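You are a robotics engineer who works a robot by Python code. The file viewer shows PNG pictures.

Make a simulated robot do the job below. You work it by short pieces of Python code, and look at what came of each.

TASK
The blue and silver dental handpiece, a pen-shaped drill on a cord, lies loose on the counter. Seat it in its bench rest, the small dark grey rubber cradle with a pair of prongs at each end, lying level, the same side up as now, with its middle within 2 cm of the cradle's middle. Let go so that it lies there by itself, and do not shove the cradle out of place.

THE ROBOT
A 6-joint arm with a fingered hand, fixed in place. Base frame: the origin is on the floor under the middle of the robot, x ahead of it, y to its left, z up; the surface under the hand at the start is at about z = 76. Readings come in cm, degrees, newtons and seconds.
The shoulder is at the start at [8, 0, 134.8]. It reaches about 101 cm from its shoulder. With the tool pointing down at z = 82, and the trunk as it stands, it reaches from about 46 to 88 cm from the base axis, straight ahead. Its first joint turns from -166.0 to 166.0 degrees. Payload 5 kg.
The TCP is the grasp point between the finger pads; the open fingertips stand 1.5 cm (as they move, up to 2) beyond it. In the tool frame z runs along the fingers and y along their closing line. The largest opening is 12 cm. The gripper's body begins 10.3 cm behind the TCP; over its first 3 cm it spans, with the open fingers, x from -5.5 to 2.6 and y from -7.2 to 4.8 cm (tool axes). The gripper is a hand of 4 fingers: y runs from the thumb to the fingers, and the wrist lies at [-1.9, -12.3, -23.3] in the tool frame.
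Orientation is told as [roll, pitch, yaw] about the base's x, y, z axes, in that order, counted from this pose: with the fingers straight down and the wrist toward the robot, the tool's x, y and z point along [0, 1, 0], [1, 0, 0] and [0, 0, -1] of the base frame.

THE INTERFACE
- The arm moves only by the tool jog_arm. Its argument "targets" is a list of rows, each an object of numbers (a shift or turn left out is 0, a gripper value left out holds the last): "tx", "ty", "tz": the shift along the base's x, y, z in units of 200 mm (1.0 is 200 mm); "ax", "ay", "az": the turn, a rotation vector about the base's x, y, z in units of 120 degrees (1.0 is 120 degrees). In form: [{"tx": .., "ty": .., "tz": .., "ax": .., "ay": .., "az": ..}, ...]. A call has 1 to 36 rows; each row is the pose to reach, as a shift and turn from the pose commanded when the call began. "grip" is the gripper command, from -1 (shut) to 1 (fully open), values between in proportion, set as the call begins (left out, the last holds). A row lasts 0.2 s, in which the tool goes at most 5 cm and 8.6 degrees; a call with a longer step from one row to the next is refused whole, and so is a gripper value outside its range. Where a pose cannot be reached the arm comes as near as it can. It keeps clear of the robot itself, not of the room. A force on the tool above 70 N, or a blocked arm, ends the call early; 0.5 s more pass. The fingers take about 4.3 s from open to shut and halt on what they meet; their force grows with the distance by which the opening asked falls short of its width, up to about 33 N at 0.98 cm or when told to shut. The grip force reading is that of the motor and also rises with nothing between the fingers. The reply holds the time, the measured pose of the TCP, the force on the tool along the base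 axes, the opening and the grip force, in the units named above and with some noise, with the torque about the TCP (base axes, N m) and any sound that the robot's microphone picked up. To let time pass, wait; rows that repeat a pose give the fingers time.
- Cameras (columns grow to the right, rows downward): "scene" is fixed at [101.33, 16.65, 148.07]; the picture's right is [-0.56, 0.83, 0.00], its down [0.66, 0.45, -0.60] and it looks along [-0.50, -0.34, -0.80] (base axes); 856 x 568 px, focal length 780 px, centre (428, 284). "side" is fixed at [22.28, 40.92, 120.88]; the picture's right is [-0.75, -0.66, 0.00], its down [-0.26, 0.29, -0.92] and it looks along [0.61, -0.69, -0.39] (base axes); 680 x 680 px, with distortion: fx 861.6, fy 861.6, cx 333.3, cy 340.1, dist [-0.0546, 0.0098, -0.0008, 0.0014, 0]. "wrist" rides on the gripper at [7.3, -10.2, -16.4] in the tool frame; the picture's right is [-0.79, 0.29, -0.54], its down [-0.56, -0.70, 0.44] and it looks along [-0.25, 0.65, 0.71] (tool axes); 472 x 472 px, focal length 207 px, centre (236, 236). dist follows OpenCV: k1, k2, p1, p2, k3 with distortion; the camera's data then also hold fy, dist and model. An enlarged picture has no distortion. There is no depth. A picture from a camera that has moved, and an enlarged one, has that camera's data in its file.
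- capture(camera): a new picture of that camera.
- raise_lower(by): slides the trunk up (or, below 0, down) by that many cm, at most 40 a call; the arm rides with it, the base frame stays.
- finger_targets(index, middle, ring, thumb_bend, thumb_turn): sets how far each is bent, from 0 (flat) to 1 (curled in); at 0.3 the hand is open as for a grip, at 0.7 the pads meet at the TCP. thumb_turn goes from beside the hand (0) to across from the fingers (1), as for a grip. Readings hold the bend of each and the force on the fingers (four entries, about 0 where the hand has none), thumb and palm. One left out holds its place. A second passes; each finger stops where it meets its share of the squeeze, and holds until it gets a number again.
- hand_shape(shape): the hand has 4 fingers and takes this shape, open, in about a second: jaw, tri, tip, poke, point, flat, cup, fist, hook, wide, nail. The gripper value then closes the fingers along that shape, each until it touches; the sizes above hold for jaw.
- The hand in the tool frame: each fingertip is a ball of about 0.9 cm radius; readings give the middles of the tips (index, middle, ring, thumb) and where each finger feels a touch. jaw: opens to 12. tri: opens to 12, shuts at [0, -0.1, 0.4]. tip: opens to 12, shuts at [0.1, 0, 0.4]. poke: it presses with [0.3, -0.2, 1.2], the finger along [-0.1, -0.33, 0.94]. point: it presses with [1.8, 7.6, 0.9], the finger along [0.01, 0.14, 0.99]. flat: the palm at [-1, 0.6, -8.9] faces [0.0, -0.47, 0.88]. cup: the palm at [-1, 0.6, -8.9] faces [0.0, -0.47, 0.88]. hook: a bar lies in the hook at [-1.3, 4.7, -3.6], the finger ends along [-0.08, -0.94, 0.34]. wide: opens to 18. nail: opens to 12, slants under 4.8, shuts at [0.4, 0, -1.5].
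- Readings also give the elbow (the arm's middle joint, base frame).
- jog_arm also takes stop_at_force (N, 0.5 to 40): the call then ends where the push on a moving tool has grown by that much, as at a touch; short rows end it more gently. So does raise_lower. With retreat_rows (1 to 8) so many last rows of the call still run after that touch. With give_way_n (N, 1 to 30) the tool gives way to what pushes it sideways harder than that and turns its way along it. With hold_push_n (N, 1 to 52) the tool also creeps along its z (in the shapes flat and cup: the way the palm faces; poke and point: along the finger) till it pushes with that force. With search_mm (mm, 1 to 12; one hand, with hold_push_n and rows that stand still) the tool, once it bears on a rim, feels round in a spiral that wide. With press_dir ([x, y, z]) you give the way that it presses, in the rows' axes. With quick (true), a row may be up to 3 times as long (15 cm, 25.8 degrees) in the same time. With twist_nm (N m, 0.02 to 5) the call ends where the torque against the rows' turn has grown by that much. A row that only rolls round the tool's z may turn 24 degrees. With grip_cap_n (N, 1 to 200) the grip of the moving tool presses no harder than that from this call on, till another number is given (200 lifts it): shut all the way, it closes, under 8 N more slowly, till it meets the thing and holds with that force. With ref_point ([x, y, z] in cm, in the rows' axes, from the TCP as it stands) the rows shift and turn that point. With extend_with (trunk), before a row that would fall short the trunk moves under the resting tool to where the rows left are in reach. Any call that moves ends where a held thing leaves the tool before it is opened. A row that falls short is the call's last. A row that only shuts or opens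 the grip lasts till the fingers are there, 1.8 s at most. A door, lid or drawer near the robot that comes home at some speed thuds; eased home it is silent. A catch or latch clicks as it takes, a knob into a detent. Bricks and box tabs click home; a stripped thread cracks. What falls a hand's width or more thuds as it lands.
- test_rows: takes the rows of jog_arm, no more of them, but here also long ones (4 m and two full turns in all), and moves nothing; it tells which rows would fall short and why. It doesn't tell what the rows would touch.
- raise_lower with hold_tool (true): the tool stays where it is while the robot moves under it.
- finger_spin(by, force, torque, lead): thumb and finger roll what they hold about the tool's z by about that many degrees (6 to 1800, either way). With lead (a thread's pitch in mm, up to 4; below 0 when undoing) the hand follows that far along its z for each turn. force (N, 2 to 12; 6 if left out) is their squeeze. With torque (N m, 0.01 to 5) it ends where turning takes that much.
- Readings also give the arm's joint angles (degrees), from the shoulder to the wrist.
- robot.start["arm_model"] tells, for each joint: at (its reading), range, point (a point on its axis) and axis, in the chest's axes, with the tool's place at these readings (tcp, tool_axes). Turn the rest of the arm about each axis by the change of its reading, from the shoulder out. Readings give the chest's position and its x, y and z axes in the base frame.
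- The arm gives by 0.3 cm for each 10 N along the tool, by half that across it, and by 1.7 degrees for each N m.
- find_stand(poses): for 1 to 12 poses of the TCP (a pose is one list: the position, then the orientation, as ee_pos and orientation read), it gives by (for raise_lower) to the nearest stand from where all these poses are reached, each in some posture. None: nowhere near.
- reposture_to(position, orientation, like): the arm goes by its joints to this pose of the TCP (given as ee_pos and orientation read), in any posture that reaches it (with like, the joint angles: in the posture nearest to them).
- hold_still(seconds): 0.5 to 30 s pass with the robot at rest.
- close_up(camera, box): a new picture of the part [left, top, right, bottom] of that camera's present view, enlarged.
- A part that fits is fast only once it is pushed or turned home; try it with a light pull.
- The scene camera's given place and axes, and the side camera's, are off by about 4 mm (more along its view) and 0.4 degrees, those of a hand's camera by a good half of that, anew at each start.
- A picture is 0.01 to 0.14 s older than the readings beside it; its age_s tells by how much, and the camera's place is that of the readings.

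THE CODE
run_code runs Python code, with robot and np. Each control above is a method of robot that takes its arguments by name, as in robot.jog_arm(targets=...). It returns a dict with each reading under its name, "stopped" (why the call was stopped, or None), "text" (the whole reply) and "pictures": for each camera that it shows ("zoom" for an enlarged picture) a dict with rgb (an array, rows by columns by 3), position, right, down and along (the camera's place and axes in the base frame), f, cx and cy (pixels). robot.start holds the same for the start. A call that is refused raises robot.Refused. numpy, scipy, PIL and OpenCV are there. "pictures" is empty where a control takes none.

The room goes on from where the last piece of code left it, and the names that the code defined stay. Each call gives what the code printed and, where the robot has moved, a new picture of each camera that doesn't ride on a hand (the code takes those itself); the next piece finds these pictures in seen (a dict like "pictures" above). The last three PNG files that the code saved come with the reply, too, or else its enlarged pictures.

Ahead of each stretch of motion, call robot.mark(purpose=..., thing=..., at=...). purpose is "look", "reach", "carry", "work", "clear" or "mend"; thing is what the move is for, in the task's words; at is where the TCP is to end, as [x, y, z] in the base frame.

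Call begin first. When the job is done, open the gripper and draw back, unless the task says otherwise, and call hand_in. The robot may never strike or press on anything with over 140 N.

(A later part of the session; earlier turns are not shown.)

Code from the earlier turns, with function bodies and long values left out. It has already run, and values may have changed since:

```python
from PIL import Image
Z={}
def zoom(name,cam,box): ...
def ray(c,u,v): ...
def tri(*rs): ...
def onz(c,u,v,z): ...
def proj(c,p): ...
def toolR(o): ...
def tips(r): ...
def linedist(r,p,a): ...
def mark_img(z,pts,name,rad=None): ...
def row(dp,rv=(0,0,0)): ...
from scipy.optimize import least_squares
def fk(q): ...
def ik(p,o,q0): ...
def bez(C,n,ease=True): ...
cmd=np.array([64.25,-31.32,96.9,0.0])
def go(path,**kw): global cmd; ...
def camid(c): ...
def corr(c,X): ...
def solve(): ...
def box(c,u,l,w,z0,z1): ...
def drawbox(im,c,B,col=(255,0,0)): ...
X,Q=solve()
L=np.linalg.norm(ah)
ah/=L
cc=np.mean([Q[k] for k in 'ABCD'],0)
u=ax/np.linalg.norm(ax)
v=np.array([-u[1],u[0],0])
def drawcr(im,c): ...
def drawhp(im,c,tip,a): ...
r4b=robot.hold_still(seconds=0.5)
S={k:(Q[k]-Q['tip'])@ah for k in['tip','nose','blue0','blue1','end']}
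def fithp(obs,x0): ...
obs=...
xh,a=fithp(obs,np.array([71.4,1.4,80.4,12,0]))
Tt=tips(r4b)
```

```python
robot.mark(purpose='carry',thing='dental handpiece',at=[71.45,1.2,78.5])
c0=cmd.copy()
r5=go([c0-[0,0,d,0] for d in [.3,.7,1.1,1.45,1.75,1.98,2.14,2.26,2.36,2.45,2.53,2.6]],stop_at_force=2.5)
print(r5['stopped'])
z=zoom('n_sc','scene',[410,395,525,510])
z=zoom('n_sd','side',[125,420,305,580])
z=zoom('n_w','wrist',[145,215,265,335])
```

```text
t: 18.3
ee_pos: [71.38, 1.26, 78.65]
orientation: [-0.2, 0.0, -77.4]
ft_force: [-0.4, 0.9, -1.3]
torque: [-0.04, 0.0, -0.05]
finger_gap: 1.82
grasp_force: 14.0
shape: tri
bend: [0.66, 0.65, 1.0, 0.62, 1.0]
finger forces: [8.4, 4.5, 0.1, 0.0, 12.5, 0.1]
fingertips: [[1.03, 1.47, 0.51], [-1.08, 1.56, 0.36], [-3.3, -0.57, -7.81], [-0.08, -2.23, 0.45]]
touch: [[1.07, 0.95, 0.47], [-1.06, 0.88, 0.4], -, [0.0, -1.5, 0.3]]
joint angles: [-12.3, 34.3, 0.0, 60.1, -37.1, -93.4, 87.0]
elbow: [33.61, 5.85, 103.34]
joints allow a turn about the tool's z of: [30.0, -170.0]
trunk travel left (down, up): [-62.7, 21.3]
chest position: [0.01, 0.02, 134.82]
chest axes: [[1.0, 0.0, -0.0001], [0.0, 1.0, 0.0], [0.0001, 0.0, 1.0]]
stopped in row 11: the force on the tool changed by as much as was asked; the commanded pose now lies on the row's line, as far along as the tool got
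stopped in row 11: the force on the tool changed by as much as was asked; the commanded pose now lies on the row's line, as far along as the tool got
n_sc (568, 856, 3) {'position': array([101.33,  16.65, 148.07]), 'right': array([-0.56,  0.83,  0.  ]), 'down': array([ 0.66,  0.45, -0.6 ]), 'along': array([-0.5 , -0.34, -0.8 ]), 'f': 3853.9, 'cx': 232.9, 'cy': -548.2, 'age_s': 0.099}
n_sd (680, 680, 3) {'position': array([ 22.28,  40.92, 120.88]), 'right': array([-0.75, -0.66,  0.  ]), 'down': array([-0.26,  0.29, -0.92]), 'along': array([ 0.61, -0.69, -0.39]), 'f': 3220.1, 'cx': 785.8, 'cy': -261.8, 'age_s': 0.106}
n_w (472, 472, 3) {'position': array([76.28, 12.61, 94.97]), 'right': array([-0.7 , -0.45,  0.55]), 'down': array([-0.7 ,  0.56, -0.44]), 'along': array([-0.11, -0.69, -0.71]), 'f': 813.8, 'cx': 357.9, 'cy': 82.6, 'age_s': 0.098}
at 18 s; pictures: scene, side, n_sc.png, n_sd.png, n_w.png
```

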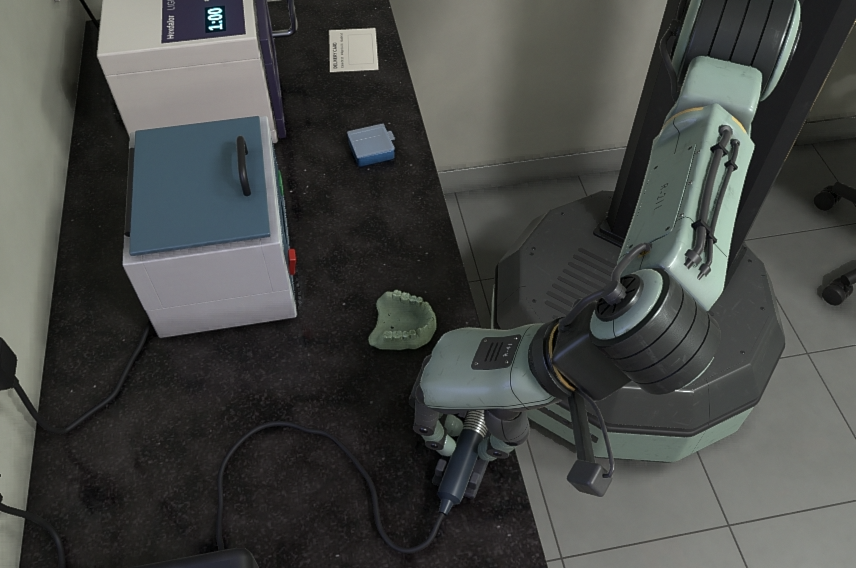

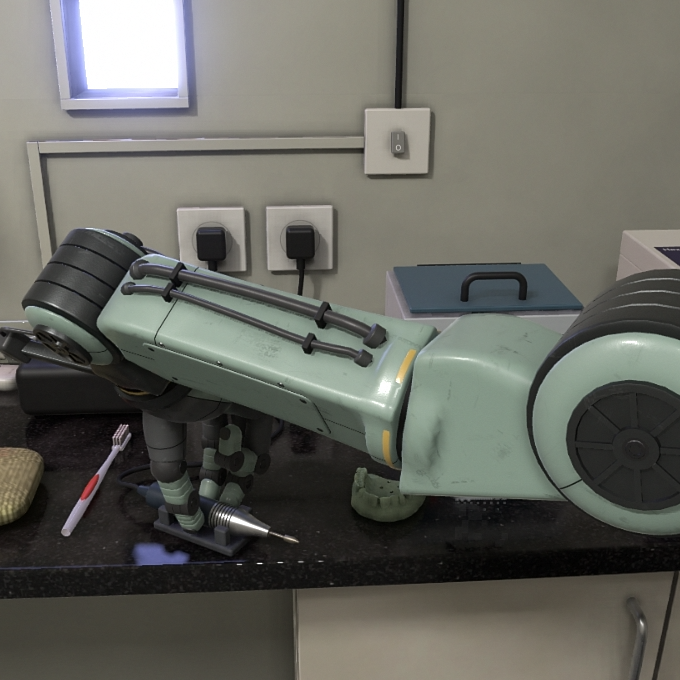

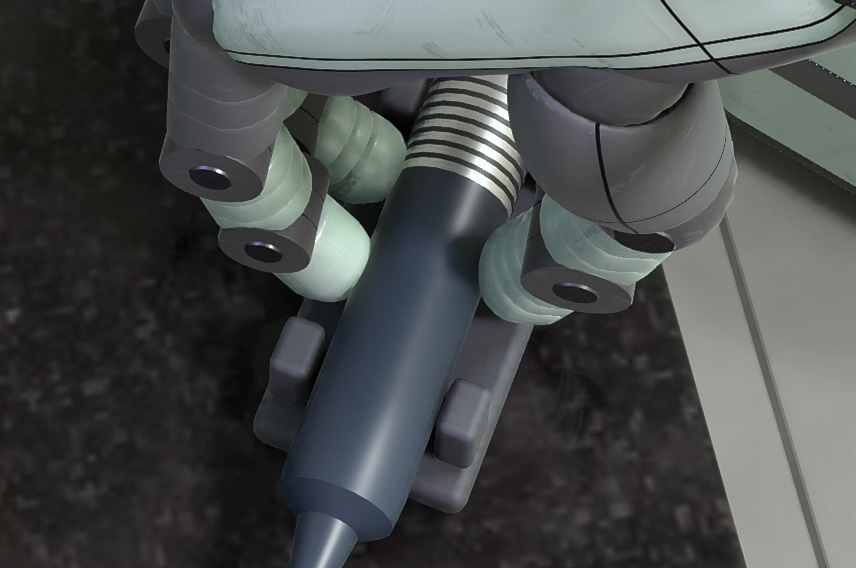

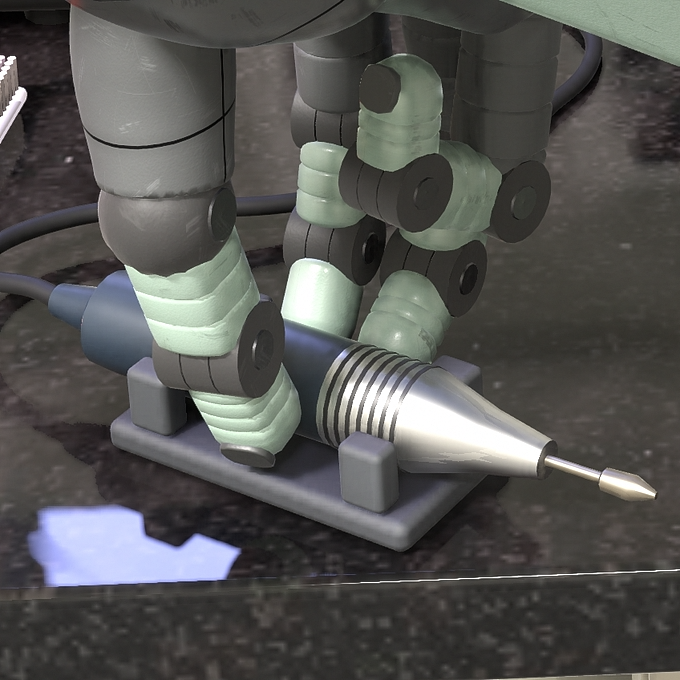

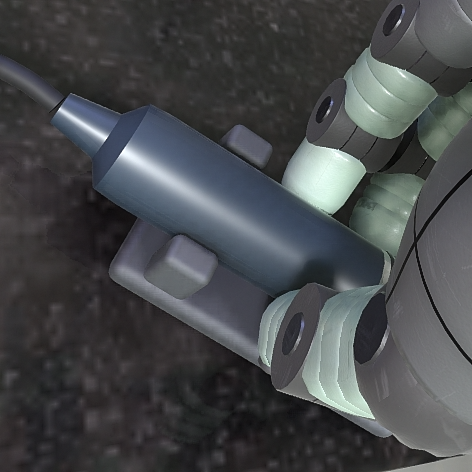

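```python
xh,a=fithp([('blue1','n_sc',(336,508)),('blue0','n_sc',(453,197)),('tip','n_sd',(657,494)),('nose','n_sd',(547,459)),('end','n_sd',(58,298))],xh)
assert xh[2]<78.2
cmd=np.array([71.45,1.18,78.7,-77.7])
robot.mark(purpose='clear',thing='dental handpiece',at=[71.45,1.18,90.5])
r6=go([cmd]*3,grip=-0.3)
if r6['finger_gap']>3.4:
    r7=go(bez([cmd,[71.45,1.18,90.5,-77.7]],10))
z=zoom('p_sc','scene',[400,360,540,540])
z=zoom('p_sd','side',[125,420,305,580])
z=zoom('p2_sc','scene',[410,395,525,510])
```

```text
[71.37  1.44 78.07 13.44 -0.16] along -0.03 across -0.02 dz -0.31 res [-0.01 -0.01 -0.   -0.02 -0.03  0.    0.03 -0.   -0.02  0.01]
t: 20.1
ee_pos: [71.4, 1.25, 78.67]
orientation: [-0.2, 0.0, -78.0]
ft_force: [-0.1, -0.1, 0.0]
mean force: [-0.08, -0.25, -0.33]
torque: [0.0, 0.03, 0.0]
finger_gap: 4.12
grasp_force: 0.2
shape: tri
bend: [0.56, 0.56, 0.95, 0.56, 1.0]
finger forces: [0.0, 0.0, 0.1, 0.0, 0.0, 0.1]
fingertips: [[1.14, 2.88, 0.52], [-1.1, 2.98, 0.49], [-3.35, -0.8, -6.62], [0.1, -3.08, 0.35]]
joint angles: [-12.3, 34.5, 0.0, 59.7, -37.1, -93.6, 87.5]
elbow: [33.46, 5.67, 103.4]
joints allow a turn about the tool's z of: [30.0, -170.0]
trunk travel left (down, up): [-62.7, 21.3]
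chest position: [-0.0, 0.02, 134.83]
chest axes: [[1.0, 0.0, -0.0001], [0.0, 1.0, 0.0], [0.0001, 0.0, 1.0]]
t: 22.5
ee_pos: [71.39, 1.21, 90.41]
orientation: [-0.1, 0.0, -77.8]
ft_force: [-0.3, -0.1, 0.2]
torque: [0.0, -0.02, -0.04]
finger_gap: 4.12
grasp_force: 0.0
shape: tri
bend: [0.56, 0.56, 0.95, 0.56, 1.0]
finger forces: [0.0, 0.0, 0.0, 0.0, 0.0, 0.0]
fingertips: [[1.14, 2.88, 0.52], [-1.1, 2.98, 0.49], [-3.35, -0.8, -6.62], [0.1, -3.08, 0.35]]
joint angles: [-12.3, 36.7, 0.0, 75.4, -39.2, -107.7, 76.2]
elbow: [34.94, 6.0, 104.52]
joints allow a turn about the tool's z of: [20.0, -200.0]
trunk travel left (down, up): [-62.7, 21.3]
chest position: [-0.0, 0.03, 134.83]
chest axes: [[1.0, 0.0, -0.0001], [0.0, 1.0, -0.0001], [0.0001, 0.0001, 1.0]]
p_sc (568, 856, 3) {'position': array([101.33,  16.65, 148.07]), 'right': array([-0.56,  0.83,  0.  ]), 'down': array([ 0.66,  0.45, -0.6 ]), 'along': array([-0.5 , -0.34, -0.8 ]), 'f': 2462.2, 'cx': 295.5, 'cy': -239.8, 'age_s': 0.104}
p_sd (680, 680, 3) {'position': array([ 22.28,  40.92, 120.88]), 'right': array([-0.75, -0.66,  0.  ]), 'down': array([-0.26,  0.29, -0.92]), 'along': array([ 0.61, -0.69, -0.39]), 'f': 3220.1, 'cx': 785.8, 'cy': -261.8, 'age_s': 0.111}
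p2_sc (568, 856, 3) {'position': array([101.33,  16.65, 148.07]), 'right': array([-0.56,  0.83,  0.  ]), 'down': array([ 0.66,  0.45, -0.6 ]), 'along': array([-0.5 , -0.34, -0.8 ]), 'f': 3853.9, 'cx': 232.9, 'cy': -548.2, 'age_s': 0.104}
at 23 s; pictures: scene, side, p_sc.png, p_sd.png, p2_sc.png
```

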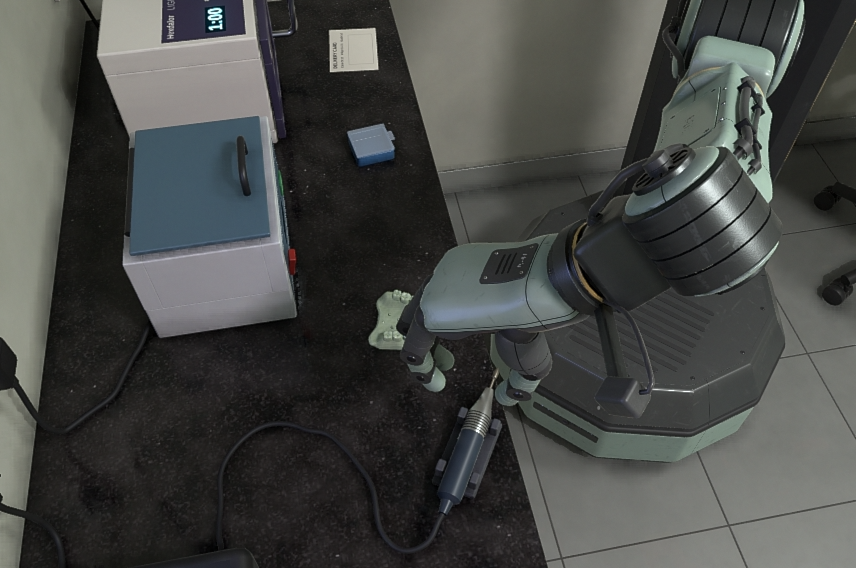

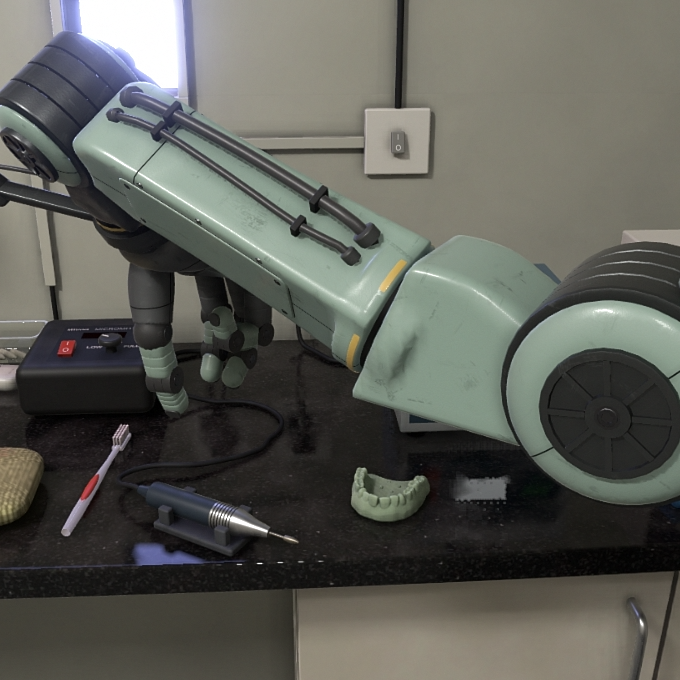

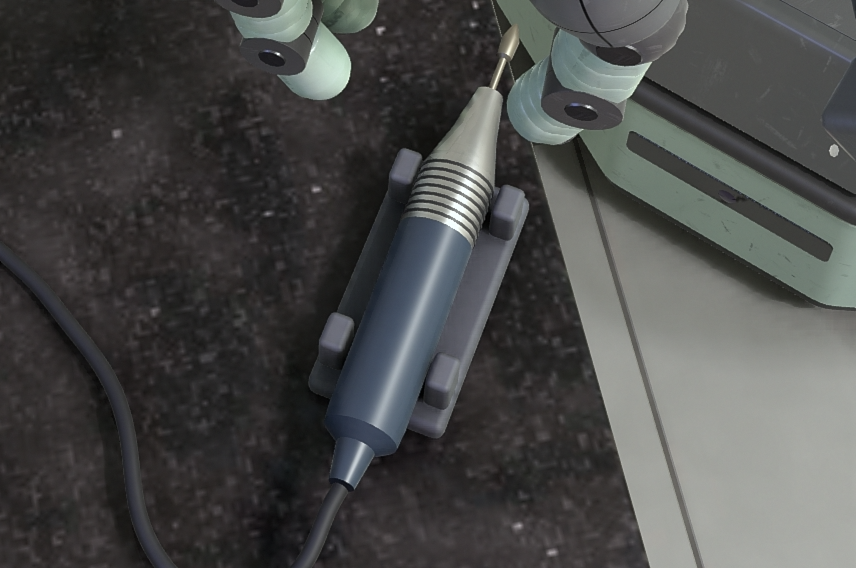

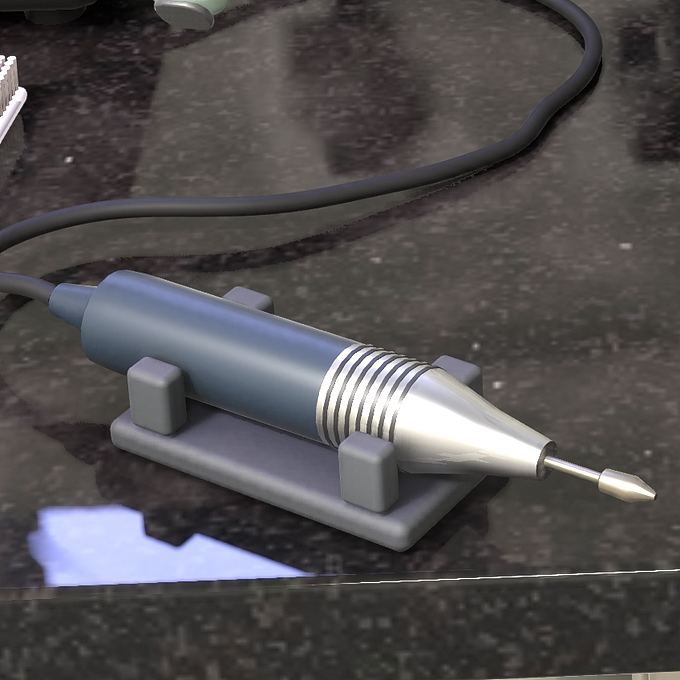

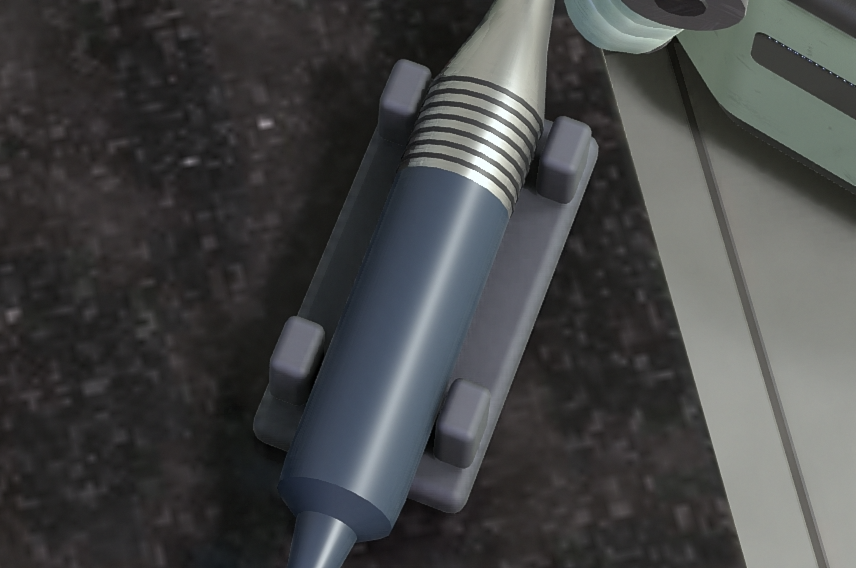

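```python
xh,a=fithp([('tip','p_sc',(516,26)),('end','p_sc',(343,484)),('blue1','p2_sc',(336,508)),('tip','p_sd',(657,494)),('nose','p_sd',(546,460)),('end','p_sd',(58,298))],xh)
print('middle of full length from cradle middle',np.linalg.norm((xh[:3]+(L/2-9.3)*a-cc)[:2]))
for k,uv in dict(A=(406,84),B=(565,143),C=(297,344),D=(463,408)).items():print(k,onz(corr(Z['p2_sc'],X),*uv,Q[k][2])-Q[k])
```

```text
[71.36  1.45 78.08 13.42 -0.01] along -0.03 across -0.01 dz -0.3 res [ 0.   -0.04 -0.02  0.05  0.01 -0.02 -0.03  0.03  0.05 -0.   -0.02 -0.01]
middle of full length from cradle middle 1.0130015581648266
A [ 0.01 -0.02  0.  ]
B [ 0.05 -0.01  0.  ]
C [-0.01 -0.03  0.  ]
D [ 0.03 -0.02  0.  ]
at 23 s; pictures: none, as the robot has not moved
```

Request:
hand_in()

```text
Handed in.
```

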